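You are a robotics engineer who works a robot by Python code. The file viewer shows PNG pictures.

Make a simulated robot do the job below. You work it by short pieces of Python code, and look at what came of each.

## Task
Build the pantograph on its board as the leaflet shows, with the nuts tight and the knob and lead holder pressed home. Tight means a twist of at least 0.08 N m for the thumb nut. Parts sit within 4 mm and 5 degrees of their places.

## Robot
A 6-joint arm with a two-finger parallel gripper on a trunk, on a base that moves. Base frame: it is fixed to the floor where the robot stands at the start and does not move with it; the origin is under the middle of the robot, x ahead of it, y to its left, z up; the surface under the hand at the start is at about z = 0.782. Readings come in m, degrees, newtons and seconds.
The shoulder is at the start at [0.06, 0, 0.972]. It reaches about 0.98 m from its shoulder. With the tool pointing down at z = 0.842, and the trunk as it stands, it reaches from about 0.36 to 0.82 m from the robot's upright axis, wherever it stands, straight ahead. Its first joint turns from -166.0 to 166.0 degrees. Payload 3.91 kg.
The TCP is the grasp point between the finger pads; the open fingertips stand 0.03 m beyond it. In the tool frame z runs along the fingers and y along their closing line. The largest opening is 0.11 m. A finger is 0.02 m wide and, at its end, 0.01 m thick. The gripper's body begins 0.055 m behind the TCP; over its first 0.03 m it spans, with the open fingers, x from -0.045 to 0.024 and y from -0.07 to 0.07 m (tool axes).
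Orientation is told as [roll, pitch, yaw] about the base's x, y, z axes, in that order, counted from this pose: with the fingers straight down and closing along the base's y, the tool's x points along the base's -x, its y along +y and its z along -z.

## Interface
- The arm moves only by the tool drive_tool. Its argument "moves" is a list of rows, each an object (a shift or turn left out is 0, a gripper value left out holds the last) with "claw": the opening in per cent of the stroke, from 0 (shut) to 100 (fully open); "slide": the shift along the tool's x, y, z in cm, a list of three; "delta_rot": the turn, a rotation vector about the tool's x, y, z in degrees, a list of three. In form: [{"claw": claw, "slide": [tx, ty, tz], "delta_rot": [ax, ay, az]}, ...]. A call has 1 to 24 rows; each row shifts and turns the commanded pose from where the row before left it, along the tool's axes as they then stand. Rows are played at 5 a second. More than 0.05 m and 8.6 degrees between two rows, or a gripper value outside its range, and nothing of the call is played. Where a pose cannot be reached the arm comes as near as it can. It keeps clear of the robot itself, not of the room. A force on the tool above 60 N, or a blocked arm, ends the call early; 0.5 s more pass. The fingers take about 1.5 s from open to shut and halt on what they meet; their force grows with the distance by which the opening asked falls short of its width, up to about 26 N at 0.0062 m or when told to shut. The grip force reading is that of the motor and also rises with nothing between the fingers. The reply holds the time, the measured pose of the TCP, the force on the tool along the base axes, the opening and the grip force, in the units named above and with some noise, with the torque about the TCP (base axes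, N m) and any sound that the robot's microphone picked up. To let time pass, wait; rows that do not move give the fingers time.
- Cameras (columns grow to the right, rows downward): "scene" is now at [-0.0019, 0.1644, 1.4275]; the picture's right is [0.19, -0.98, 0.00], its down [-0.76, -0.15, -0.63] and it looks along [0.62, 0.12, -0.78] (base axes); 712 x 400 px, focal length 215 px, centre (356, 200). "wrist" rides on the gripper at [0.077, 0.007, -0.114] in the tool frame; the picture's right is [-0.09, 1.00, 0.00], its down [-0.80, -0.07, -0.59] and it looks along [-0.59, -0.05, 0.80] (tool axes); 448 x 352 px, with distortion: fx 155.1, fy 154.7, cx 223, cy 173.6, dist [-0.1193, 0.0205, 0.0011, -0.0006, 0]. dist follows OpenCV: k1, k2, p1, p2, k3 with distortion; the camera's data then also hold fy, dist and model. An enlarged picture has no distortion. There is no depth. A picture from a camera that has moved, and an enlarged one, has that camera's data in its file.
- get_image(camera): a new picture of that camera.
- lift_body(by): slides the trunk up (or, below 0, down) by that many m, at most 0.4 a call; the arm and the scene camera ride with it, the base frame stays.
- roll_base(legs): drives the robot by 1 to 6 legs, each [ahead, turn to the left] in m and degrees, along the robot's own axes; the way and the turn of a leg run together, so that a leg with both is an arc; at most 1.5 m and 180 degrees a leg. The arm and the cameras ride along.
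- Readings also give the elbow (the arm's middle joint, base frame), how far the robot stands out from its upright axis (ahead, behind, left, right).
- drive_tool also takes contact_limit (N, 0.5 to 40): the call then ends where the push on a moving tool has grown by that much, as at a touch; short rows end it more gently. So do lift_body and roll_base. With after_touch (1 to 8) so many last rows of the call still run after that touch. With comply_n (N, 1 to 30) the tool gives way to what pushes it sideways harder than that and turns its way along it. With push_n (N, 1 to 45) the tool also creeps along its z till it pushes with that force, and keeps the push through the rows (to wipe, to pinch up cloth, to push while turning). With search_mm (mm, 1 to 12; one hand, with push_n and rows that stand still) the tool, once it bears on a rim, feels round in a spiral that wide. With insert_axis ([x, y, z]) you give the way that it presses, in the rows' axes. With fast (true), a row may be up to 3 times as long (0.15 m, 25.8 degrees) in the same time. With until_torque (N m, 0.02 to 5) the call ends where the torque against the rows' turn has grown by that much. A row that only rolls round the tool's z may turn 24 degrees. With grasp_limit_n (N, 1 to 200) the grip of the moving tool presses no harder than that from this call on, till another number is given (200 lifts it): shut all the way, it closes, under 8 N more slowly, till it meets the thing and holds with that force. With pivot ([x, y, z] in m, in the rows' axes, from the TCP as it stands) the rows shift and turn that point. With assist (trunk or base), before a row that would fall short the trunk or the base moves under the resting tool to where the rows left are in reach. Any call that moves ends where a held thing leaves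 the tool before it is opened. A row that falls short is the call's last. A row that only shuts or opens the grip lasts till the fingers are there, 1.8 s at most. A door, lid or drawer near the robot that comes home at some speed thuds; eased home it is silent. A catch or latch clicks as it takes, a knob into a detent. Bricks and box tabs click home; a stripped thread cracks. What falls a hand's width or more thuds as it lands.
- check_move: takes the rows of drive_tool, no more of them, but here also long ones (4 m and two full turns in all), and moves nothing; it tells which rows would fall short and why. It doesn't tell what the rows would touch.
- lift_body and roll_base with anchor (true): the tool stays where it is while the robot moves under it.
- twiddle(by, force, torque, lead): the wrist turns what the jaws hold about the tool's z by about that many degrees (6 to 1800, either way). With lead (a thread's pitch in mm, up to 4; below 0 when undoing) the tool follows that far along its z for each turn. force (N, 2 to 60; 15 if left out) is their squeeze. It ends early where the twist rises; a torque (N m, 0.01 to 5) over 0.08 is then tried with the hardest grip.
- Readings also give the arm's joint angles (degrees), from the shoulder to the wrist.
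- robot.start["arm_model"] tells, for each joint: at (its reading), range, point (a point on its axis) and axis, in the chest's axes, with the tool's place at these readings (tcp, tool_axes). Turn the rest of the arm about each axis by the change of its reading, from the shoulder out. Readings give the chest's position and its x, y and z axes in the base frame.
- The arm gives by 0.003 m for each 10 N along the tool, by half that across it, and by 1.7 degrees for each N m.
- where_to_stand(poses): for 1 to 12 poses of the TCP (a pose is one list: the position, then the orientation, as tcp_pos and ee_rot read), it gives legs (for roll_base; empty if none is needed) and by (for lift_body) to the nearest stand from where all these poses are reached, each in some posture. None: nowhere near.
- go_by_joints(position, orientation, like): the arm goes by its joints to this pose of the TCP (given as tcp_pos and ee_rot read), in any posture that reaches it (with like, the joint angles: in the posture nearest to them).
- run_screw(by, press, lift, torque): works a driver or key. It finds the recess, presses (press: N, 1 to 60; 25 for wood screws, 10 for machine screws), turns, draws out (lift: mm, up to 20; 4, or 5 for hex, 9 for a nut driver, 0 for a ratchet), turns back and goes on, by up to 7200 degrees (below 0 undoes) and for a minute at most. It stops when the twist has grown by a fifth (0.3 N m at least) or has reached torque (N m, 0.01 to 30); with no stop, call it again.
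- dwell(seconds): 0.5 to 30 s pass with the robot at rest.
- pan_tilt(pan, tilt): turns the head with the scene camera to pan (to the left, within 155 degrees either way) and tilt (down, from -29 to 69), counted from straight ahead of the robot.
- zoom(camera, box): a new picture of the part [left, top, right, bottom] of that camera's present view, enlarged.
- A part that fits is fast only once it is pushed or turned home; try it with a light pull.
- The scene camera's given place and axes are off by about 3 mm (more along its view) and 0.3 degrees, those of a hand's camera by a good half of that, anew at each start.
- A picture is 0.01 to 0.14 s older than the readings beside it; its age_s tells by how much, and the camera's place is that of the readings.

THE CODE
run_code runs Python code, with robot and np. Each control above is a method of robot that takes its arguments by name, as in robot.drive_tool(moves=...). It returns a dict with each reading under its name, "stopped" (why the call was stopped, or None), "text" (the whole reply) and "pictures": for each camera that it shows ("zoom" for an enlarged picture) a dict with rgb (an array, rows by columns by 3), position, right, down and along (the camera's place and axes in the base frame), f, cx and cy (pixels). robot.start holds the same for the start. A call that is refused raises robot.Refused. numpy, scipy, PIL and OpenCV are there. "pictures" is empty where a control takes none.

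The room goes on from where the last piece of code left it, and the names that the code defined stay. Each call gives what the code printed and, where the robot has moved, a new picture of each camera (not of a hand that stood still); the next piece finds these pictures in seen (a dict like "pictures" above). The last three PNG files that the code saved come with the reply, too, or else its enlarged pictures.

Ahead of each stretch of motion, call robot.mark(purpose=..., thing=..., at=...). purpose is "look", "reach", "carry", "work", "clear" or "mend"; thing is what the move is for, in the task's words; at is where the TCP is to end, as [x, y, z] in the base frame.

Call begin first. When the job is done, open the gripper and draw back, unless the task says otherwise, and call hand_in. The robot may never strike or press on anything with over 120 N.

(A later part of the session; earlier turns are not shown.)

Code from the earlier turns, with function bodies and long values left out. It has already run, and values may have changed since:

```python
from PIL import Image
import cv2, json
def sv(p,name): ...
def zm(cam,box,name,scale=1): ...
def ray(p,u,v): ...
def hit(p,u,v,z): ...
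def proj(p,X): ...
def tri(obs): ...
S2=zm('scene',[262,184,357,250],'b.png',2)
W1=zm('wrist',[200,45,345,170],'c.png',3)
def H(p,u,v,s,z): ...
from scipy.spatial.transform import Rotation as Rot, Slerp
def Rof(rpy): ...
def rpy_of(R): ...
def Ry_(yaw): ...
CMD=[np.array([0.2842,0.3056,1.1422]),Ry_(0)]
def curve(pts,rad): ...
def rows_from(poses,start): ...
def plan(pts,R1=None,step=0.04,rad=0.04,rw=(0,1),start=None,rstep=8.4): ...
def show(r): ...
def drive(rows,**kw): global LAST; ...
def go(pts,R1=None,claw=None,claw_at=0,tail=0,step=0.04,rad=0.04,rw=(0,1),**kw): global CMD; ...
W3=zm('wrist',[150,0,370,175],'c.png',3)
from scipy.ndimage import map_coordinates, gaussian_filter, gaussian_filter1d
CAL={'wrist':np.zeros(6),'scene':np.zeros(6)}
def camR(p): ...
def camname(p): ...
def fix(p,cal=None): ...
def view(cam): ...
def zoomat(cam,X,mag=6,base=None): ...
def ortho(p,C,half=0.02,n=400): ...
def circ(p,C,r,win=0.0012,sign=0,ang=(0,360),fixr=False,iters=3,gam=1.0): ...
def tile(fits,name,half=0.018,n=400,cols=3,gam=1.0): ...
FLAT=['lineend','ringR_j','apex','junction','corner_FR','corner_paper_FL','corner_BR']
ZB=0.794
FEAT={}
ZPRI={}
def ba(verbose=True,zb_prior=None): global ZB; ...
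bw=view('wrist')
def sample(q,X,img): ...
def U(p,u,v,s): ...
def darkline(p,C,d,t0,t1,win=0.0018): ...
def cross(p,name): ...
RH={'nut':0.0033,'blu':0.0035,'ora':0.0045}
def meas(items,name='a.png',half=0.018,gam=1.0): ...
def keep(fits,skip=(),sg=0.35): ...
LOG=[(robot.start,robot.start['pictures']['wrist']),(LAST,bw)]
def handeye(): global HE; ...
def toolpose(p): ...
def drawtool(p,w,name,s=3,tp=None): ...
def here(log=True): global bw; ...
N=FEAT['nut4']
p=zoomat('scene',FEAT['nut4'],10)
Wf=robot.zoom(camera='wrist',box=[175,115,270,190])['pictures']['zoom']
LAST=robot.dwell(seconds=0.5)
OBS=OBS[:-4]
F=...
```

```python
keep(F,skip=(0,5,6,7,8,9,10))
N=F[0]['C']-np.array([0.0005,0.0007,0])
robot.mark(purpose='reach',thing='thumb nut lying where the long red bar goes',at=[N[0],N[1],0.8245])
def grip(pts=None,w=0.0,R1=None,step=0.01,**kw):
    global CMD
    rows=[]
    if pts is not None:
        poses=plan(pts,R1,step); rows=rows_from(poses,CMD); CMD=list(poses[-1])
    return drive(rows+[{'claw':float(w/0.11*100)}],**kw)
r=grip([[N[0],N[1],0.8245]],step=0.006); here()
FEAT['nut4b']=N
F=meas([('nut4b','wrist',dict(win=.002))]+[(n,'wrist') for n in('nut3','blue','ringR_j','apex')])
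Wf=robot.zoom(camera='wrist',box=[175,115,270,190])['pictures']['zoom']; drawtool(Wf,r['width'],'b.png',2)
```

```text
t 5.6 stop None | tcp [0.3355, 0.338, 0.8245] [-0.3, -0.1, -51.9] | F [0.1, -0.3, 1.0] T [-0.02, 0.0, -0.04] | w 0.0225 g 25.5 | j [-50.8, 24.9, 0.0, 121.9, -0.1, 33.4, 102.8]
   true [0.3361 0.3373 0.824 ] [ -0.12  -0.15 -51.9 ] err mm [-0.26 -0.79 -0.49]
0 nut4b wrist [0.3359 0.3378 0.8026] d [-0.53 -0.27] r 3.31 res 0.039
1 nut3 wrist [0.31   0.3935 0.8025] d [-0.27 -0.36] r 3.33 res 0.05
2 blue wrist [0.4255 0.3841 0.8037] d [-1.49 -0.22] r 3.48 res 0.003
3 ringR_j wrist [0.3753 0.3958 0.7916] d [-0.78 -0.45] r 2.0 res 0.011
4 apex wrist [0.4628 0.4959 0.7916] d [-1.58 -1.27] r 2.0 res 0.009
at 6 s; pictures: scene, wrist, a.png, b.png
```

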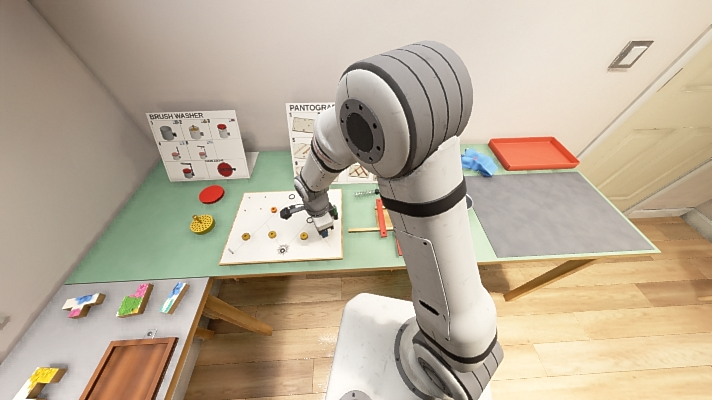

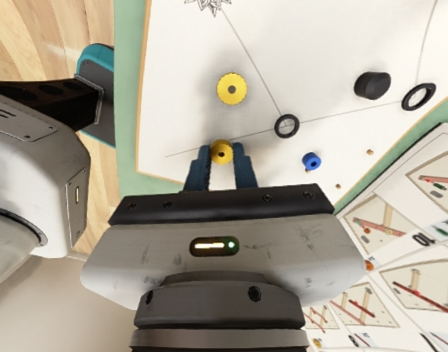

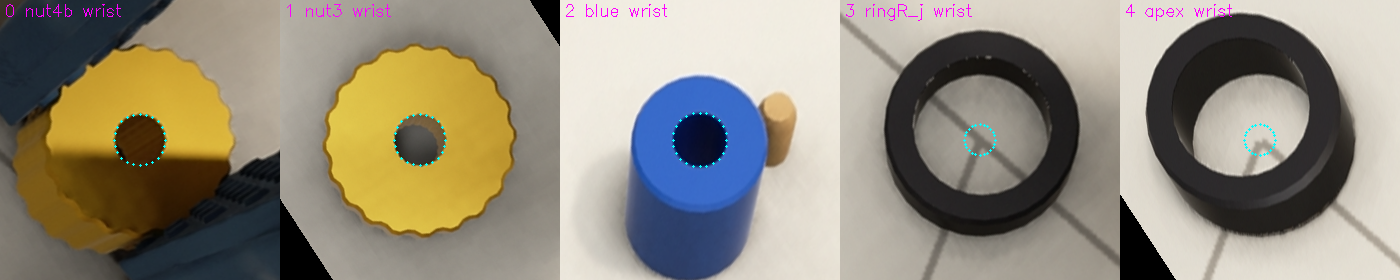

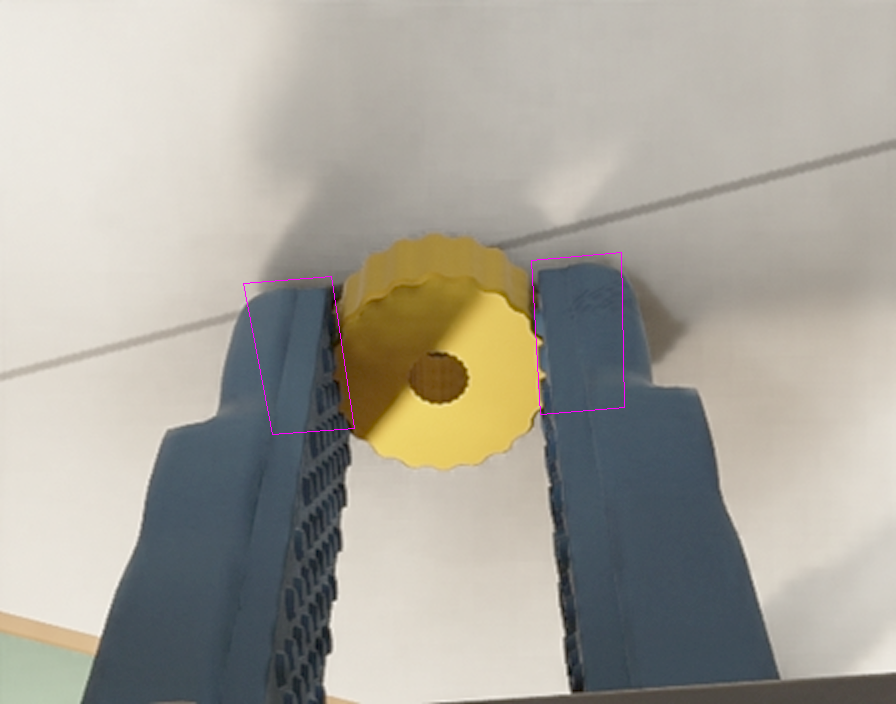

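```python
from scipy.sparse import lil_matrix
VD={}
def vkey(p): return (camname(p),)+tuple(np.round(np.r_[p['position'],p['right'],p['along']],5))
def fix(p,cal=None):
    c=CAL[camname(p)]+VD.get(vkey(p),0); R=camR(p); R2=R@Rot.from_rotvec(c[3:]).as_matrix()
    q=dict(p); q['position']=np.array(p['position'])+R@c[:3]; q['right'],q['down'],q['along']=R2.T; return q
SV={'wrist':np.r_[[.0005]*3,[.0022]*3],'scene':np.r_[[.0001]*3,[.0002]*3]}
PRI=[]   # extra residual functions f(Xdict,zb)
def ba(verbose=True,zb_prior=(0.792,0.001)):
    global ZB
    from collections import Counter
    cnt=Counter(o[0] for o in OBS)
    names=sorted(k for k in cnt if cnt[k]>1 or k in FLAT or k in ZPRI)
    obs=[o for o in OBS if o[0] in names]
    for n_ in names:
        if n_ not in FEAT:
            o=[o for o in obs if o[0]==n_][-1]; FEAT[n_]=hit(fix(o[1]),o[2],o[3],0.80)
    ks=[vkey(o[1]) for o in obs]; vs=list(dict.fromkeys(ks)); vi=np.array([vs.index(k) for k in ks]); nv=len(vs); nf=len(names)
    idx=np.array([names.index(o[0]) for o in obs]); Rs=np.array([camR(o[1]) for o in obs]); Ps=np.array([o[1]['position'] for o in obs])
    isw=np.array([k[0]=='wrist' for k in ks]); F=np.array([o[1]['f'] for o in obs]); UV=np.array([[o[2]-o[1]['cx'],o[3]-o[1]['cy']] for o in obs]); SG=np.array([o[4] for o in obs])
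    zp={**{k:(0,0.00005) for k in FLAT},**ZPRI}; fl=[names.index(k) for k in zp if k in names]; zv=np.array([zp[k] for k in zp if k in names])
    sv=np.array([SV[v[0]] for v in vs])
    def res(x):
        X=x[13:13+3*nf].reshape(-1,3); D=x[13+3*nf:].reshape(-1,6); c=np.where(isw[:,None],x[:6],x[6:12])+D[vi]
        Xc=np.einsum('nji,nj->ni',Rs,X[idx]-Ps)-c[:,:3]; Xc=Rot.from_rotvec(-c[:,3:]).apply(Xc)
        e=(F[:,None]*Xc[:,:2]/Xc[:,2:]-UV)/SG[:,None]
        return np.r_[e.ravel(),x[:6]/[.002,.002,.003,.003,.003,.003],x[6:12]/[.003,.003,.006,.0055,.0055,.0055],(X[fl,2]-x[12]-zv[:,0])/zv[:,1],(x[12]-zb_prior[0])/zb_prior[1],(D/sv).ravel()]
    x=np.r_[CAL['wrist'],CAL['scene'],ZB,np.concatenate([FEAT[n_] for n_ in names]),np.concatenate([VD.get(v,np.zeros(6)) for v in vs])]
    for it in range(6):
        r0=res(x); J=np.stack([(res(x+1e-7*np.eye(1,len(x),i)[0])-r0)/1e-7 for i in range(len(x))],1)
        w=np.ones(len(r0)); e=np.linalg.norm(r0[:2*len(obs)].reshape(-1,2),axis=1)
        if it>0: w[:2*len(obs)]=np.repeat(1/(1+(e/2.5)**2),2)
        Hh=J.T@(J*w[:,None]); x=x-np.linalg.solve(Hh,J.T@(w*r0))
    sd=np.sqrt(np.diag(np.linalg.inv(Hh)))
    CAL['wrist']=x[:6];CAL['scene']=x[6:12];ZB=x[12]
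    for i,n_ in enumerate(names): FEAT[n_]=x[13+3*i:16+3*i]
    for i,v in enumerate(vs): VD[v]=x[13+3*nf+6*i:19+3*nf+6*i]
    e=np.linalg.norm(res(x)[:2*len(obs)].reshape(-1,2),axis=1)
    print('wrist',(x[:3]*1e3).round(2),np.degrees(x[3:6]).round(2),'ZB',round(ZB,4),'rms',np.sqrt((e**2).mean()/2).round(2),'worst',[(obs[i][0],camname(obs[i][1])[0],int(vi[i]),float(e[i].round(1))) for i in np.argsort(-e)[:4]],'views',nv)
    if verbose:
        for i,n_ in enumerate(names):
            if verbose is True or n_ in verbose: print(' ',n_,FEAT[n_],'h',round((FEAT[n_][2]-ZB)*1e3,2))
def edgeline(p,C,d,t0,t1,win=0.002,n_=30):
    q=fix(p); d=np.array([d[0],d[1],0.]);d/=np.linalg.norm(d); n=np.array([-d[1],d[0],0])
    ts=np.linspace(t0,t1,n_); ss=np.linspace(-win,win,81)
    X=np.array(C)+ts[:,None,None]*d+ss[None,:,None]*n
    I=sample(q,X,p['rgb'].astype(float)); G=np.linalg.norm(gaussian_filter1d(I,0.00025/(ss[1]-ss[0]),axis=1,order=1,mode='nearest'),axis=2)
    s=ss[G.argmax(1)]; m=np.median(s); s2=s[np.abs(s-m)<0.0003]
    return n[:2],n[:2]@np.array(C)[:2]+(s2.mean() if len(s2) else m),len(s2)
def axes():
    a=FEAT['apex']-FEAT['junction']; b=FEAT['ringR_j']-FEAT['apex']; a=a/np.linalg.norm(a); b=b/np.linalg.norm(b); u=(a+b)/np.linalg.norm(a+b); v=np.array([-u[1],u[0],0]); return a,b,u,v
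def cross(p,name):
    a,b,u,v=axes(); C=FEAT[name]
    L={'apex':[(-a,.001,.005),(b,.001,.005),(-a,.015,.022),(b,.015,.022)],'junction':[(a,-.015,.015),(b,.002,.015)],'ringR_j':[(b,-.005,.005),(-a,.001,.005),(-a,.015,.022),(b,.015,.022),(-b,.015,.022)],
       'corner_FR':[(-u,.002,.02),(v,.002,.02)],'corner_BR':[(-u,.002,.02),(-v,.002,.02)],'corner_paper_FL':[(u,.002,.02),(v,.002,.02)],'corner_BL':[(u,.002,.02),(-v,.002,.02)]}[name]
    for it in range(2):
        o=[(edgeline if name[0]=='c' else darkline)(p,C,*l) for l in L]; o2=[x for x in o if x[2]>20]
        A=np.array([x[0] for x in o2]);B=np.array([x[1] for x in o2]); assert np.linalg.matrix_rank(A,0.1)==2
        x=np.linalg.lstsq(A,B,rcond=None)[0]; C=np.r_[x,C[2]]
    return dict(C=C,r=0.002,res=np.abs(A@x-B).max(),p=p,uv=proj(fix(p),C))
KW={}
def meas(items,name='a.png',half=0.018,gam=1.0,n=240):
    B={}; fits=[]
    for it in items:
        n_,cam=it[:2]
        try:
            if isinstance(cam,str):
                if cam not in B: B[cam]=view(cam)
                p=zoomat(cam,FEAT[n_],6,B[cam])
            else: p=cam
            if n_ in FLAT: f=cross(p,n_)
            else:
                kw=dict(win=0.0018,sign=1); kw.update(KW.get(n_,{})); kw.update(it[2] if len(it)>2 else {}); f=circ(p,FEAT[n_],kw.pop('r',RH.get(n_[:3],0.0035)),**kw)
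        except Exception as e: print(n_,'failed',repr(e)[:60]); continue
        f['n']=n_; print(len(fits),n_,camname(p),f['C'],'d',((f['C']-FEAT[n_])[:2]*1e3).round(2),'r',round(f['r']*1e3,2),'res',round(f['res']*1e3,3)); fits.append((f"{len(fits)} {n_} {camname(p)[0]}",f))
    tile(fits,name,half=half,cols=min(6,len(fits)),n=n,gam=gam); return [f for _,f in fits]
def toolpose(p,corr=False):
    R=camR(p); pos=np.array(p['position'])
    if corr:
        d=VD.get(vkey(p),np.zeros(6)); pos=pos+R@d[:3]; R=R@Rot.from_rotvec(d[3:]).as_matrix()
    R=R@HE[1].T; return pos-R@HE[0],R
Fheld=F[0]; keep(F,skip=(0,)); ba(verbose=False)
FLAT.append('corner_BL'); FEAT['corner_BL']=FEAT['corner_paper_FL']+FEAT['corner_BR']-FEAT['corner_FR']
F=meas([('corner_FR','wrist'),('corner_FR',W3),('corner_FR',W1),('corner_paper_FL',W1),('corner_BL',W1),('corner_BR',S2),('corner_FR','scene'),('corner_BL','scene'),('corner_paper_FL','scene'),('junction','scene'),('nut3','scene')])
```

```text
wrist [ 1.    0.8  -3.28] [-0.04  0.06  0.02] ZB 0.7918 rms 0.3 worst [('knob', 'w', 1, 1.2), ('lead_top', 'w', 1, 0.9), ('corner_FR', 'w', 1, 0.8), ('corner_paper_FL', 'w', 1, 0.7)] views 6
0 corner_FR wrist [0.2651 0.2589 0.7918] d [-0.05  0.19] r 2.0 res 0.0
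1 corner_FR wrist [0.2651 0.2586 0.7918] d [-0.09 -0.07] r 2.0 res 0.0
2 corner_FR wrist [0.265  0.2584 0.7918] d [-0.1  -0.31] r 2.0 res 0.0
3 corner_paper_FL wrist [0.1763 0.6172 0.7918] d [-0.26  0.04] r 2.0 res 0.0
corner_BL failed AssertionError()
4 corner_BR scene [0.5368 0.3256 0.7918] d [ 0.43 -0.01] r 2.0 res 0.0
5 corner_FR scene [0.2651 0.2586 0.7918] d [-0.07 -0.08] r 2.0 res 0.0
6 corner_BL scene [0.448  0.6839 0.7918] d [ 0.17 -0.22] r 2.0 res 0.0
7 corner_paper_FL scene [0.1766 0.6173 0.7918] d [0.   0.13] r 2.0 res 0.0
8 junction scene [0.3389 0.5466 0.7918] d [ 0.2  -0.05] r 2.0 res 0.0
9 nut3 scene [0.31   0.3944 0.8026] d [ 0.1  -0.04] r 3.26 res 0.03
at 6 s; pictures: a.png
```

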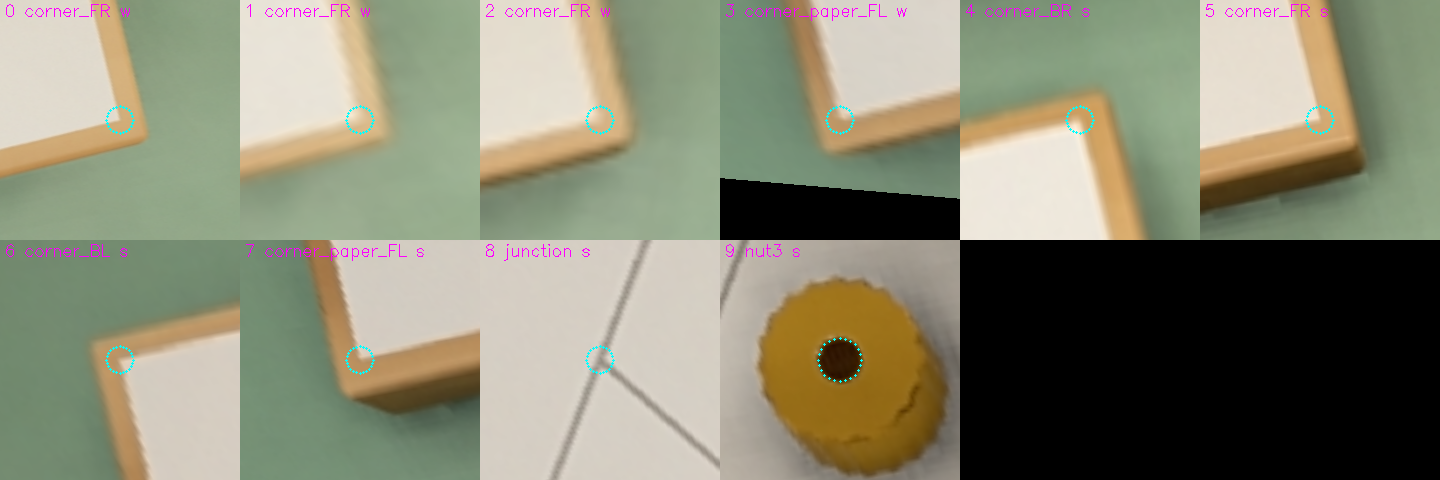

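```python
OBS=[o for o in OBS if not(o[0].startswith('corner') and o[4]>0.5)]
keep(F); ba(verbose=['nut3','blue','orange','post_top','knob'])
for r_,p in LOG:
    t,R=toolpose(p); t2,R2=toolpose(p,True); print(r_['tcp_pos'],r_['ee_rot'],t,rpy_of(R).round(2),t2,rpy_of(R2).round(2))
def intool(f,z):
    X=hit(fix(f['p']),*f['uv'],z); t,R=toolpose(f['p'],True); return R.T@(X-t)
print('nut in tool',intool(Fheld,FEAT['nut3'][2]))
PARK4=np.array([0.340,0.308])
robot.mark(purpose='carry',thing='thumb nut, aside from the long red bar\'s place',at=[*PARK4,0.8247])
p0=CMD[0]
r=go([[p0[0],p0[1],0.834],[*PARK4,0.834],[*PARK4,0.8247]],step=0.012,rad=0.008,tail=1); here()
```

```text
wrist [ 1.04  0.98 -3.44] [-0.04  0.05  0.01] ZB 0.7918 rms 0.25 worst [('knob', 'w', 1, 1.2), ('lead_top', 'w', 1, 1.0), ('ringR_j', 'w', 2, 0.7), ('ringR_j', 'w', 4, 0.6)] views 7
  blue [0.4272 0.3848 0.8037] h 11.99
  knob [0.4108 0.4721 0.8072] h 15.42
  nut3 [0.31   0.3943 0.8026] h 10.82
  orange [0.3919 0.5374 0.8028] h 11.09
  post_top [0.2124 0.5952 0.822 ] h 30.2
[0.2842, 0.3061, 1.1423] [0.1, 0.1, 0.0] [0.2839 0.305  1.1417] [-0.02 -0.07  0.06] [0.2839 0.3051 1.1418] [ 0.02 -0.06  0.06]
[0.3439, 0.3409, 0.9198] [-0.1, -0.2, -52.0] [0.3441 0.3415 0.9204] [ -0.14  -0.05 -51.99] [0.3442 0.3416 0.9201] [ -0.14  -0.06 -52.02]
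[0.3449, 0.3428, 0.8242] [-0.3, -0.1, -51.9] [0.3457 0.3426 0.8242] [ -0.15  -0.07 -51.96] [0.3457 0.3426 0.8242] [ -0.15  -0.07 -51.96]
[0.3449, 0.3428, 0.8243] [-0.3, -0.1, -51.9] [0.3458 0.3426 0.8244] [ -0.11  -0.08 -51.97] [0.3454 0.342  0.8243] [ -0.14  -0.07 -51.93]
[0.3355, 0.338, 0.8245] [-0.3, -0.1, -51.9] [0.3361 0.3373 0.824 ] [ -0.12  -0.15 -51.9 ] [0.3364 0.3378 0.8245] [ -0.09  -0.18 -51.91]
nut in tool [ 0.0001 -0.0001  0.0219]
t 6.9 stop None | tcp [0.3392, 0.3084, 0.8246] [-0.3, -0.1, -51.9] | F [0.3, -0.5, 1.9] T [-0.01, 0.03, 0.02] | w 0.0225 g 26.2 | j [-47.8, 23.0, 0.0, 125.4, -0.2, 31.8, 99.8]
   cmd [0.34   0.308  0.8247] [  0.   0. -52.] rows 6
   true [0.3389 0.3074 0.8242] [ -0.24  -0.07 -51.96] err mm [-1.11 -0.56 -0.48]
at 7 s; pictures: scene, wrist
```

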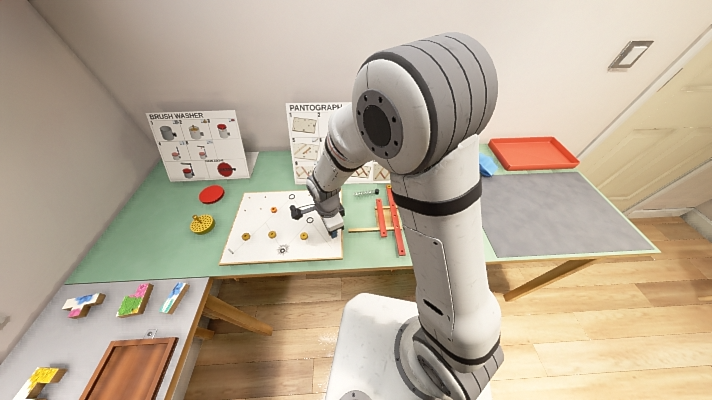

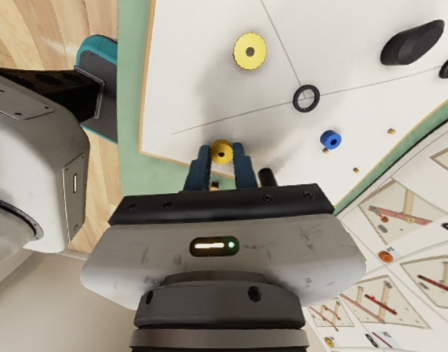

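```python
F=meas([(n,'wrist') for n in('nut3','blue','ringR_j','corner_FR')]); keep([f for f in F if f['res']<1e-4])
def go(pts,R1=None,claw=None,claw_at=0,tail=0,step=0.04,rad=0.04,rw=(0,1),first=None,last=None,**kw):
    global CMD
    poses=plan(pts,R1,step,rad,rw); rows=rows_from(poses,CMD)
    if claw is not None: rows[min(claw_at,len(rows)-1)]['claw']=float(claw/0.11*100)
    if first is not None: rows=[{'claw':float(first/0.11*100)}]+rows
    rows+= [{'slide':[0,0,0]} for _ in range(tail)]
    if last is not None: rows+=[{'claw':float(last/0.11*100)}]
    for i in range(0,len(rows),24):
        r=drive(rows[i:i+24],**kw)
        if r['stopped']: break
    if r['stopped']: CMD=[np.array(r['tcp_pos']),Rof(r['ee_rot'])]
    else: CMD=list(poses[-1])
    print('   cmd',CMD[0],rpy_of(CMD[1]),'rows',len(rows))
    return r
B=FEAT['blue']
robot.mark(purpose='clear',thing='thumb nut',at=list(CMD[0]))
grip(w=0.040)
robot.mark(purpose='reach',thing='blue spacer',at=[B[0],B[1],0.825])
p0=CMD[0]
r=go([[p0[0],p0[1],0.868],[B[0],B[1],0.868],[B[0],B[1],0.85]],step=0.03,rad=0.02,tail=1); here()
FEAT['nut4c']=np.array([0.3395,0.308,0.8026])
F=meas([(n,'wrist') for n in('nut3','blue','ringR_j','corner_FR','apex','orange','nut4c','corner_BR')]+[('nut4c','scene'),('nut3','scene')])
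```

```text
0 nut3 wrist [0.3083 0.3939 0.8026] d [-1.66 -0.4 ] r 3.37 res 0.058
1 blue wrist [0.4251 0.3842 0.8037] d [-2.13 -0.56] r 3.52 res 0.001
2 ringR_j wrist [0.3742 0.3962 0.7918] d [-1.86 -0.48] r 2.0 res 0.02
3 corner_FR wrist [0.2633 0.2581 0.7918] d [-1.74 -0.29] r 2.0 res 0.0
t 7.7 stop None | tcp [0.3393, 0.3084, 0.8243] [-0.3, -0.1, -51.9] | F [-0.2, 0.0, 0.2] T [-0.01, 0.0, 0.01] | w 0.0404 g 0.0 | j [-47.8, 23.1, 0.0, 125.5, -0.1, 31.7, 99.8]
t 9.8 stop None | tcp [0.4269, 0.3863, 0.8504] [0.0, -0.1, -51.9] | F [0.7, 0.3, 0.8] T [-0.01, -0.03, 0.0] | w 0.0404 g 0.1 | j [-46.5, 32.1, 0.0, 103.0, -0.1, 44.9, 98.5]
   cmd [0.4272 0.3848 0.85  ] [  0.   0. -52.] rows 9
   true [0.427  0.3852 0.8497] [  0.07  -0.21 -51.87] err mm [-0.29  0.42 -0.33]
0 nut3 wrist [0.3102 0.3931 0.8026] d [ 0.27 -1.19] r 3.36 res 0.055
1 blue wrist [0.4275 0.3835 0.8037] d [ 0.23 -1.27] r 3.54 res 0.029
2 ringR_j wrist [0.3763 0.3954 0.7918] d [ 0.23 -1.25] r 2.0 res 0.017
3 corner_FR wrist [0.2653 0.2572 0.7918] d [ 0.27 -1.17] r 2.0 res 0.0
4 apex wrist [0.4649 0.4967 0.7918] d [ 0.09 -1.34] r 2.0 res 0.002
orange failed Refused('-14 is not a number from 0 to 352')
5 nut4c wrist [0.3405 0.3067 0.8026] d [ 0.96 -1.31] r 3.33 res 0.032
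corner_BR failed AssertionError()
6 nut4c scene [0.3404 0.3081 0.8026] d [0.87 0.13] r 3.2 res 0.06
7 nut3 scene [0.3099 0.3943 0.8026] d [-0.02  0.03] r 3.25 res 0.061
at 10 s; pictures: scene, wrist, a.png
```

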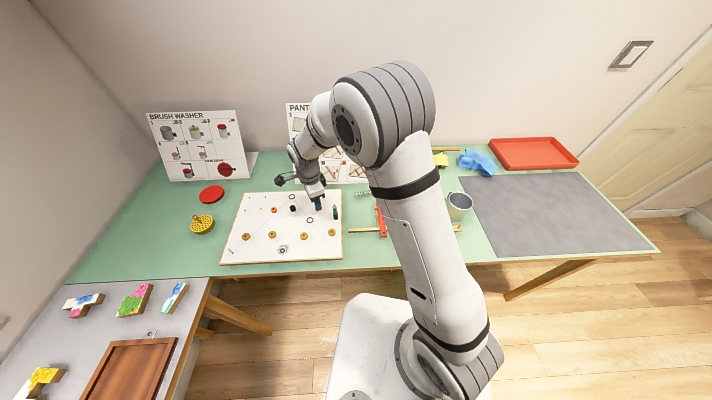

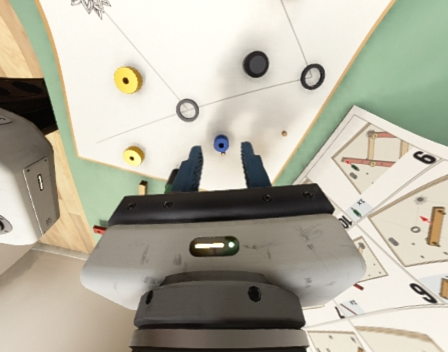

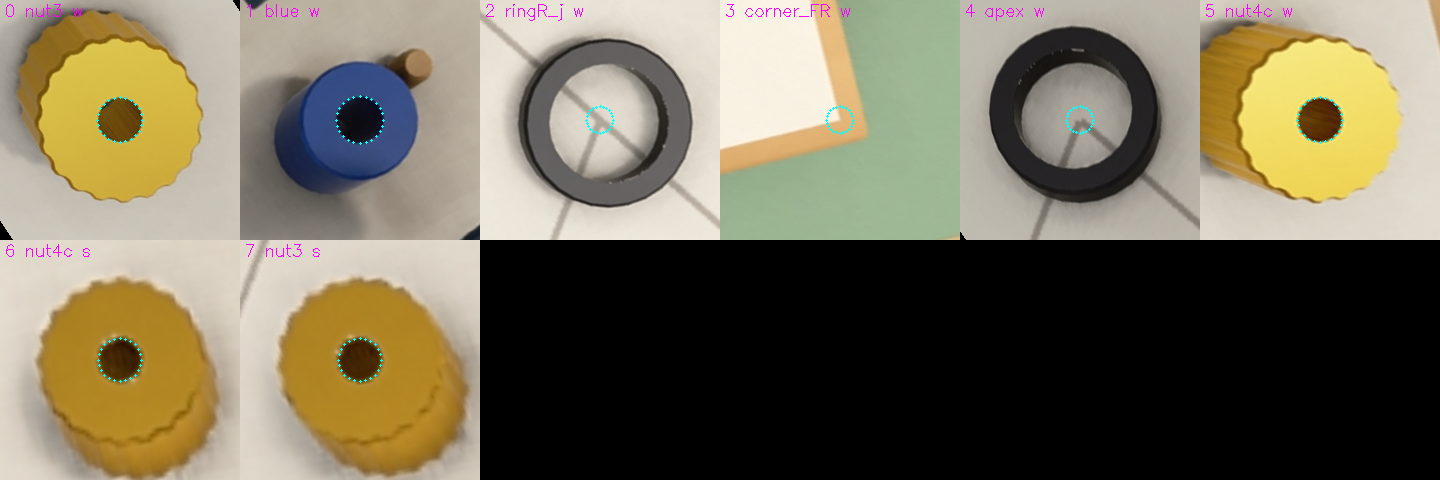

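```python
SV['wrist']=np.r_[[.0009]*3,[.0012]*3]
keep(F); ba(verbose=['nut3','blue','orange','post_top','nut4c']); handeye()
for r_,p in LOG:
    t,R=toolpose(p); t2,R2=toolpose(p,True); print(r_['tcp_pos'],r_['ee_rot'],t,rpy_of(R).round(2),t2,rpy_of(R2).round(2))
print('nut in tool',intool(Fheld,FEAT['nut3'][2])); print('blue in tool',intool(F[1],FEAT['blue'][2]))
p=zoomat('wrist',FEAT['knob'],6); Image.fromarray((255*(ortho(p,FEAT['knob'],0.02,500)/255.)**0.5).astype(np.uint8)).save('a.png')
p=zoomat('scene',FEAT['knob'],6); Image.fromarray((255*(ortho(p,FEAT['knob'],0.02,500)/255.)**0.5).astype(np.uint8)).save('b.png')
p=zoomat('scene',FEAT['post_top']-[0,0,.012],18); sv(p,'c.png')
```

```text
wrist [ 1.23  0.96 -3.28] [-0.01  0.    0.04] ZB 0.7918 rms 0.25 worst [('knob', 'w', 1, 1.2), ('lead_top', 'w', 1, 1.0), ('blue', 'w', 5, 0.9), ('ringR_j', 'w', 2, 0.7)] views 9
  blue [0.427  0.3844 0.8036] h 11.82
  nut3 [0.3098 0.3941 0.8026] h 10.82
  nut4c [0.34   0.3079 0.8028] h 11.01
  orange [0.3918 0.5369 0.8027] h 10.96
  post_top [0.2125 0.5949 0.822 ] h 30.26
HE [ 0.0771  0.0069 -0.1141] [0.0005 0.0007 0.0004] 7 rot sd [0.1073 0.0972 0.0466]
[0.2842, 0.3061, 1.1423] [0.1, 0.1, 0.0] [0.2834 0.3052 1.1419] [-0.09 -0.06  0.07] [0.2834 0.3053 1.142 ] [-0.08 -0.05  0.06]
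[0.3439, 0.3409, 0.9198] [-0.1, -0.2, -52.0] [0.3439 0.3419 0.9206] [ -0.21  -0.04 -51.98] [0.3439 0.3417 0.9202] [ -0.24  -0.05 -52.01]
[0.3449, 0.3428, 0.8242] [-0.3, -0.1, -51.9] [0.3456 0.3431 0.8244] [ -0.22  -0.06 -51.95] [0.3456 0.3431 0.8244] [ -0.22  -0.06 -51.95]
[0.3449, 0.3428, 0.8243] [-0.3, -0.1, -51.9] [0.3456 0.343  0.8246] [ -0.18  -0.06 -51.95] [0.345  0.3421 0.8244] [ -0.2   -0.06 -51.92]
[0.3355, 0.338, 0.8245] [-0.3, -0.1, -51.9] [0.336  0.3377 0.8242] [ -0.19  -0.13 -51.89] [0.336  0.3379 0.8248] [ -0.19  -0.14 -51.91]
[0.3392, 0.3084, 0.8246] [-0.3, -0.1, -51.9] [0.3387 0.3079 0.8244] [ -0.31  -0.06 -51.95] [0.3401 0.308  0.8248] [ -0.25  -0.08 -51.91]
[0.4269, 0.3863, 0.8504] [0.0, -0.1, -51.9] [0.4268 0.3856 0.8499] [  0.    -0.19 -51.86] [0.4263 0.3864 0.8499] [ -0.02  -0.17 -51.86]
nut in tool [-0.0002 -0.0001  0.0222]
blue in tool [-0.002  -0.0007  0.0463]
at 10 s; pictures: a.png, b.png, c.png
```

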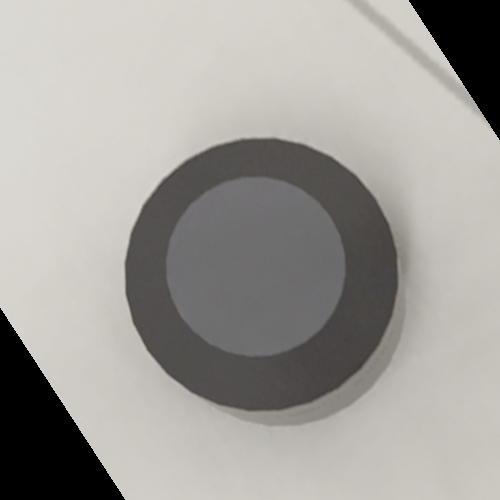

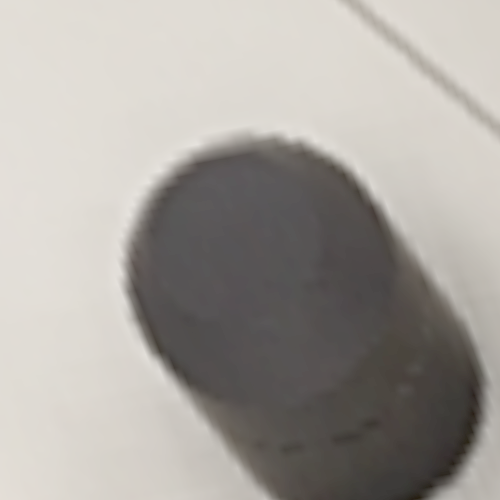

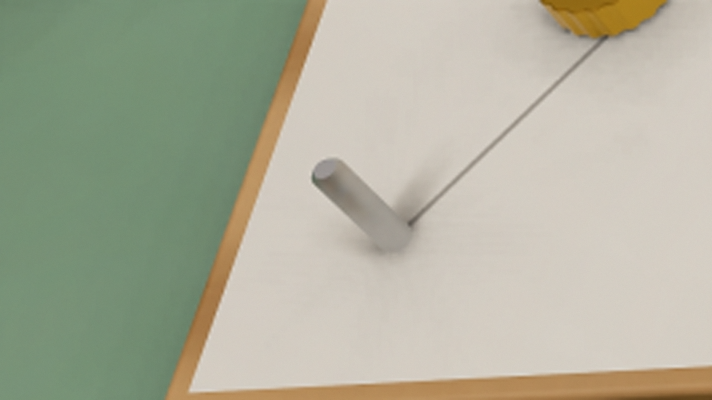

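```python
KW['knob']=dict(r=0.007,sign=-1,gam=0.5)
Fk=meas([('knob','wrist')]); keep(Fk)
t,R=toolpose(bw,True); B=FEAT['blue']; tgt=CMD[0]+np.r_[B[:2]-t[:2],0]; tgt[2]=0.825
r=go([tgt+[0,0,0.015],tgt],step=0.01,rad=0.005,tail=1); here()
def loc(names,extra=(),verbose=False,**kw):
    F=meas([(n,'wrist') for n in names]+list(extra),**kw); keep([f for f in F if f['res']<1e-4 and f['n'] in names]); ba(verbose=verbose)
    t,R=toolpose(bw,True); print('   LOC',t,rpy_of(R).round(2),'err mm',((t-CMD[0])*1e3).round(2)); return F,t,R
F,t,R=loc(['nut3','blue','ringR_j','corner_FR','apex','nut4c','knob'])
print('blue in tool',intool(F[1],FEAT['blue'][2]))
```

```text
0 knob wrist [0.4093 0.4712 0.8071] d [-1.34 -0.47] r 7.18 res 0.003
t 11.2 stop None | tcp [0.4274, 0.3839, 0.8262] [-0.1, -0.1, -51.9] | F [-0.1, 0.5, 0.2] T [0.0, 0.02, 0.0] | w 0.0404 g 0.0 | j [-46.3, 34.3, 0.0, 103.8, -0.1, 41.9, 98.3]
   cmd [0.428  0.3827 0.825 ] [  0.   0. -52.] rows 5
   true [0.4271 0.3845 0.826 ] [ -0.01  -0.12 -51.96] err mm [-0.82  1.81  0.99]
0 nut3 wrist [0.3091 0.3944 0.8026] d [-0.74  0.29] r 3.39 res 0.057
1 blue wrist [0.4268 0.3845 0.8036] d [-0.17  0.09] r 3.56 res 0.003
2 ringR_j wrist [0.3755 0.3966 0.7918] d [-0.39  0.26] r 2.0 res 0.02
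3 corner_FR wrist [0.2637 0.2581 0.7918] d [-1.04 -0.18] r 2.0 res 0.0
4 apex wrist [0.4646 0.4981 0.7918] d [0.15 0.62] r 2.0 res 0.011
5 nut4c wrist [0.3393 0.3079 0.8028] d [-0.68 -0.  ] r 3.35 res 0.03
6 knob wrist [0.4093 0.4719 0.8071] d [-1.35  0.25] r 7.26 res 0.001
wrist [ 1.25  0.9  -3.15] [-0.02  0.02  0.03] ZB 0.7918 rms 0.26 worst [('knob', 's', 0, 1.2), ('knob', 'w', 1, 1.0), ('lead_top', 'w', 1, 1.0), ('blue', 'w', 5, 0.9)] views 10
   LOC [0.4274 0.3842 0.8254] [ -0.02  -0.14 -51.89] err mm [-0.55  1.46  0.44]
blue in tool [ 0.0005 -0.0002  0.0218]
at 11 s; pictures: scene, wrist, a.png
```

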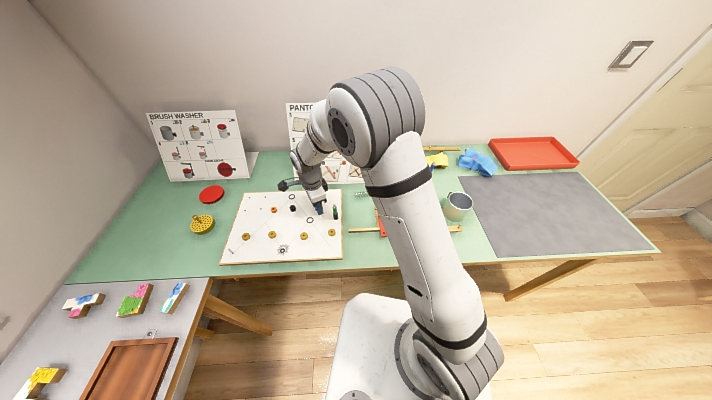

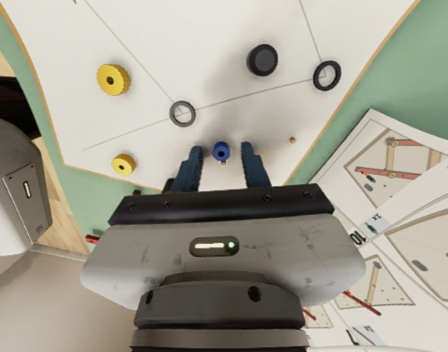

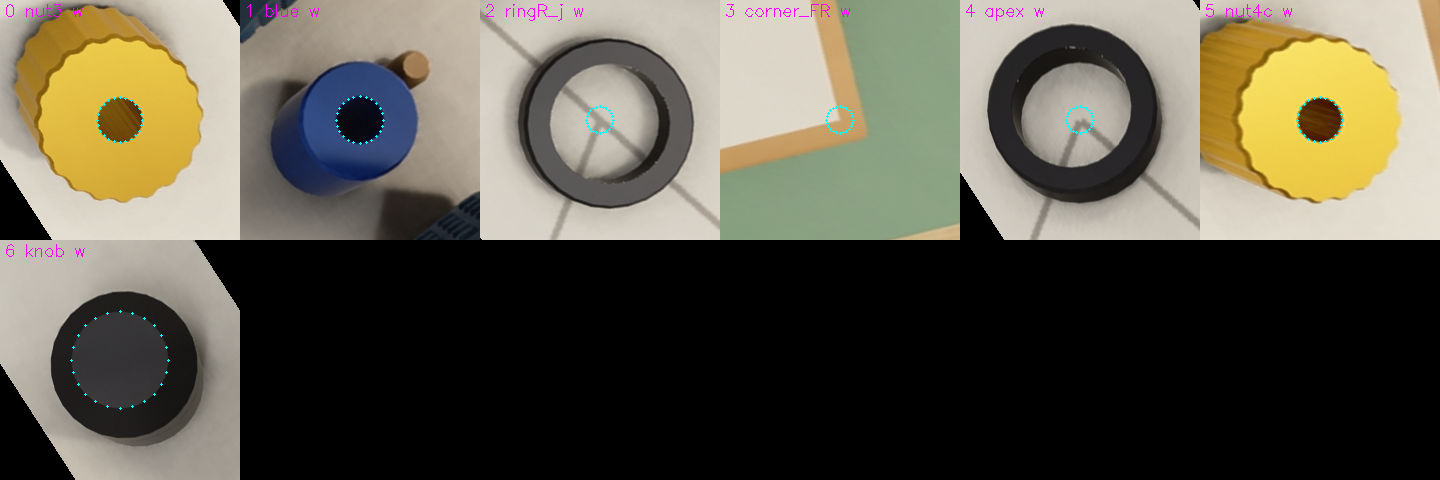

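```python
CMD[0]=t.copy()
r=grip(); here()
FEAT['blue_h']=FEAT['blue'].copy()
F,t,R=loc(['nut3','ringR_j','corner_FR','apex','nut4c','knob'],[('blue_h','wrist')])
HELD=intool(F[-1],FEAT['blue'][2]); print('held',HELD)
assert 0.013<r['width']<0.019
CMD[0]=t.copy()
O=FEAT['post_top']; tgt=np.r_[O[:2],O[2]+0.012+0.008]-Ry_(0)@HELD
robot.mark(purpose='carry',thing='blue spacer',at=[tgt[0],tgt[1],0.826])
r=go([np.r_[t[:2],0.88],np.r_[tgt[:2],0.88],tgt],0,step=0.035,rad=0.03,rw=(0.12,0.9),tail=1); here()
p=zoomat('wrist',O,6); Image.fromarray(p['rgb']).resize((1344,1056),Image.LANCZOS).save('b.png'); Wp=p
p=zoomat('scene',O,18); sv(p,'c.png'); Sp=p
F,t,R=loc(['nut3','corner_FR','corner_paper_FL','nut1','nut2'])
```

```text
t 12.2 stop None | tcp [0.4275, 0.3844, 0.826] [-0.1, -0.1, -51.9] | F [0.2, -0.1, 1.3] T [0.01, 0.02, -0.04] | w 0.0168 g 26.1 | j [-46.3, 34.4, 0.0, 103.8, -0.1, 41.9, 98.3]
   true [0.4274 0.3836 0.8253] [ -0.05  -0.04 -52.04] err mm [-0.03 -0.52 -0.16]
0 nut3 wrist [0.3095 0.3934 0.8026] d [-0.27 -0.8 ] r 3.37 res 0.045
1 ringR_j wrist [0.3757 0.3955 0.7918] d [-0.18 -0.87] r 2.0 res 0.044
2 corner_FR wrist [0.2642 0.2577 0.7918] d [-0.6  -0.67] r 2.0 res 0.0
3 apex wrist [0.4646 0.4965 0.7918] d [ 0.15 -1.01] r 2.0 res 0.026
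4 nut4c wrist [0.3396 0.3071 0.8028] d [-0.4  -0.92] r 3.34 res 0.031
5 knob wrist [0.409  0.4699 0.8105] d [ 0.16 -0.93] r 7.05 res 0.002
6 blue_h wrist [0.4273 0.3837 0.8036] d [ 0.29 -0.73] r 3.55 res 0.032
wrist [ 1.21  0.84 -3.14] [-0.02  0.02  0.05] ZB 0.7918 rms 0.3 worst [('knob', 's', 0, 1.2), ('knob', 'w', 10, 1.1), ('knob', 'w', 1, 1.1), ('lead_top', 'w', 1, 1.0)] views 11
   LOC [0.4275 0.3845 0.8252] [ -0.04  -0.09 -51.92] err mm [ 0.11  0.31 -0.22]
held [ 0.0003 -0.0001  0.0216]
t 15.1 stop None | tcp [0.2127, 0.5922, 0.8637] [-0.2, -0.2, 0.0] | F [0.8, -0.6, 0.4] T [-0.04, -0.03, 0.03] | w 0.0168 g 26.0 | j [-75.7, 40.5, 0.0, 84.8, -0.2, 54.8, 75.8]
   cmd [0.2128 0.5947 0.8638] [0. 0. 0.] rows 13
   true [0.2111 0.5924 0.8639] [-0.06 -0.19 -0.01] err mm [-1.7  -2.35  0.13]
0 nut3 wrist [0.3103 0.395  0.8027] d [0.52 0.96] r 3.33 res 0.029
1 corner_FR wrist [0.265  0.2595 0.7918] d [0.32 1.12] r 2.0 res 0.0
2 corner_paper_FL wrist [0.1772 0.6186 0.7918] d [0.59 1.57] r 2.0 res 0.0
3 nut1 wrist [0.2739 0.582  0.8022] d [0.97 1.03] r 3.35 res 0.032
4 nut2 wrist [0.2971 0.4998 0.802 ] d [1.1  0.28] r 3.33 res 0.053
wrist [ 1.15  0.52 -3.57] [ 0.01 -0.01  0.07] ZB 0.7918 rms 0.29 worst [('knob', 's', 0, 1.2), ('knob', 'w', 10, 1.1), ('knob', 'w', 1, 1.1), ('lead_top', 'w', 1, 1.0)] views 12
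   LOC [0.2109 0.5919 0.8637] [-0.09 -0.18  0.01] err mm [-1.89 -2.8  -0.06]
at 15 s; pictures: scene, wrist, b.png, c.png, a.png
```

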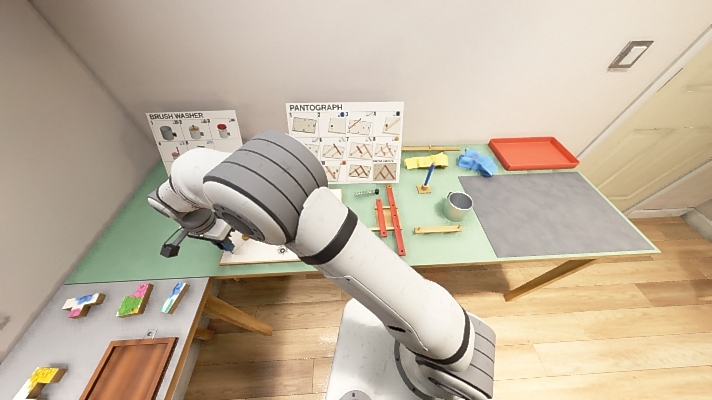

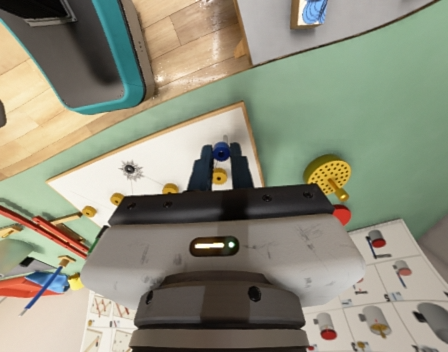

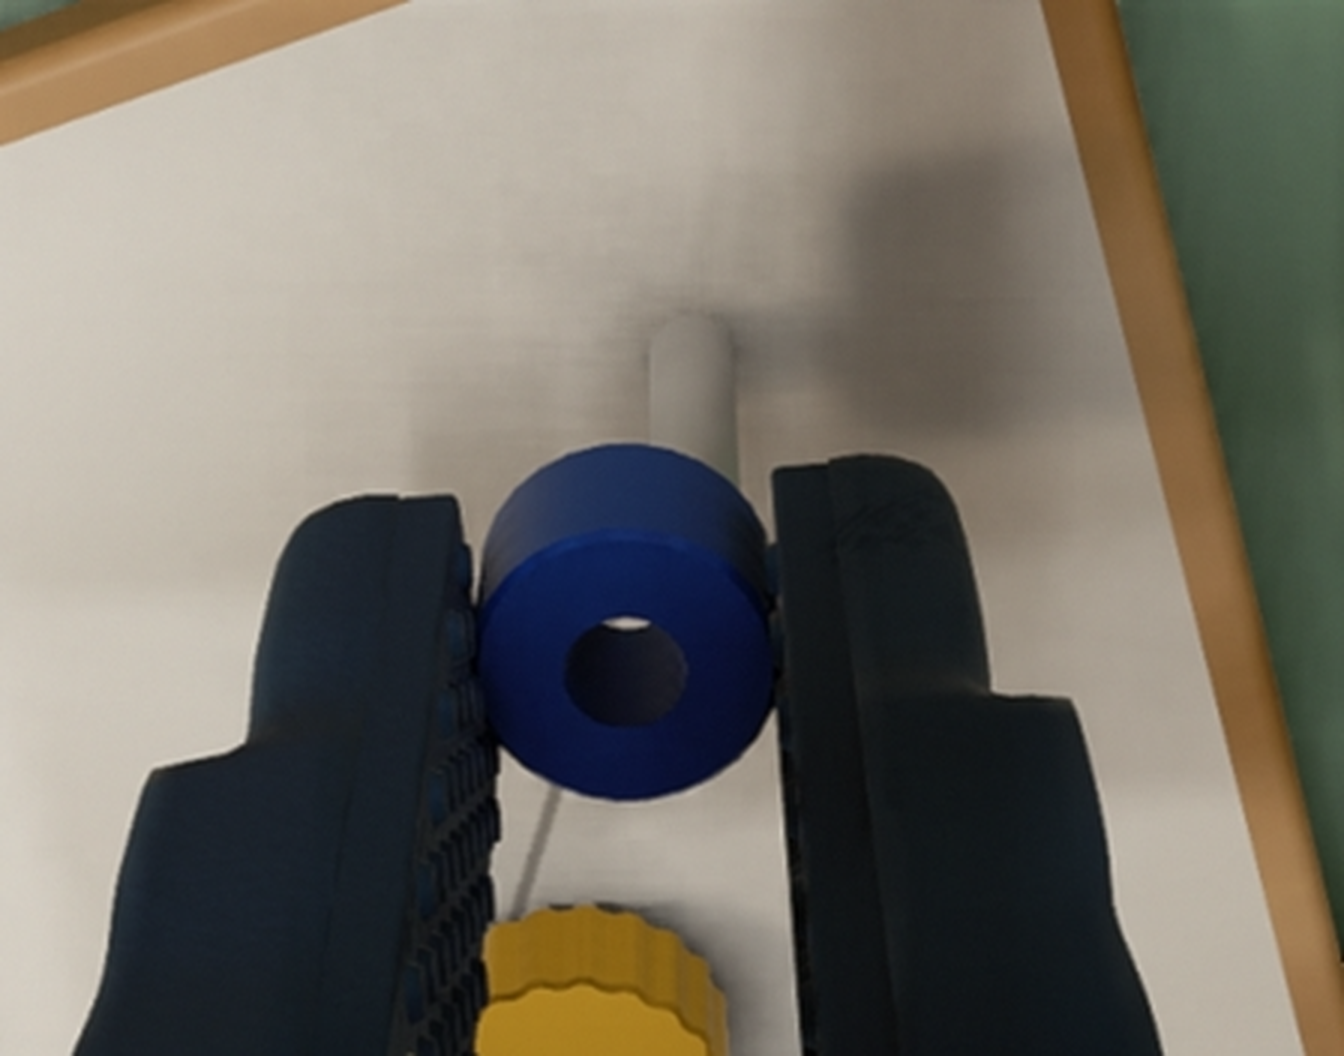

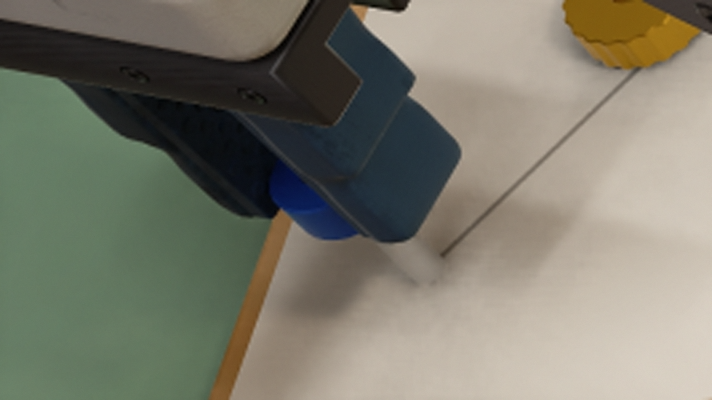

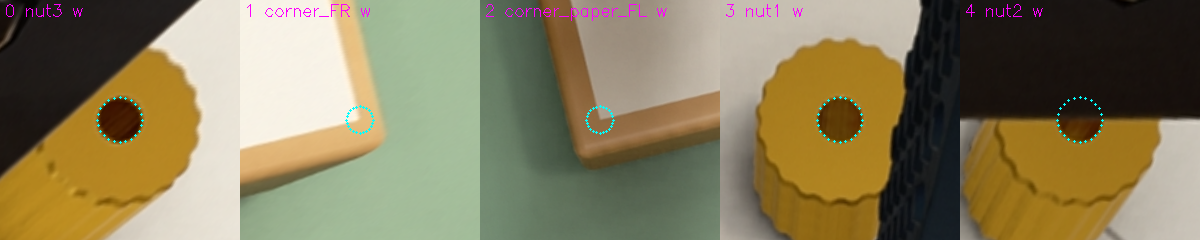

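```python
OBS=[o for o in OBS if not(o[0]=='nut2' and o[1] is F[4]['p'])]; ba(verbose=['post_top','junction','apex','ringR_j'])
def drawcyl(p,items,name,s=3,gam=0.7,crop=None):
    q=fix(p); im=np.ascontiguousarray(cv2.resize(p['rgb'],None,fx=s,fy=s,interpolation=cv2.INTER_CUBIC)); im=np.ascontiguousarray((255*(im/255.)**gam).astype(np.uint8))
    th=np.linspace(0,2*np.pi,28,endpoint=False)
    for C,r_,col in items:
        for e in proj(q,np.array(C)+r_*np.stack([np.cos(th),np.sin(th),0*th],1))*s: cv2.circle(im,(int(e[0]),int(e[1])),1,col,-1)
    if crop:
        c=(proj(q,items[0][0])*s).astype(int); im=im[max(0,c[1]-crop):c[1]+crop,max(0,c[0]-crop):c[0]+crop]
    if name: Image.fromarray(im).save(name)
    return im
O=2*FEAT['junction']-FEAT['apex']; print('O',O,np.linalg.norm(FEAT['junction']-FEAT['apex']),np.linalg.norm(FEAT['ringR_j']-FEAT['apex']))
t,R=toolpose(bw,True); h=t+R@HELD; print(t,h)
drawcyl(Wp,[(O,0.003,(255,0,0)),(O+[0,0,.012],0.003,(255,0,0)),(O+[0,0,.03],0.003,(255,0,0)),(h,0.00355,(0,255,255)),(h-[0,0,.012],0.00355,(0,255,0)),(h-[0,0,.012],0.009,(0,255,0))],'a.png',crop=400)
zm('scene',[286,128,350,164],'b.png',2); zm('scene',[286,152,350,188],'c.png',2)
```

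```text
wrist [ 1.14  0.53 -3.57] [ 0.01 -0.01  0.08] ZB 0.7918 rms 0.29 worst [('knob', 's', 0, 1.2), ('knob', 'w', 10, 1.1), ('knob', 'w', 1, 1.0), ('lead_top', 'w', 1, 1.0)] views 12
  apex [0.4642 0.4978 0.7918] h 0.0
  junction [0.3385 0.5468 0.7918] h 0.0
  post_top [0.2123 0.5954 0.8225] h 30.68
  ringR_j [0.3754 0.3967 0.7918] h -0.0
O [0.2129 0.5959 0.7918] 0.13488496086648336 0.1345369649295835
[0.2109 0.5919 0.8637] [0.2107 0.5918 0.8421]
at 15 s; pictures: a.png, b.png, c.png
```

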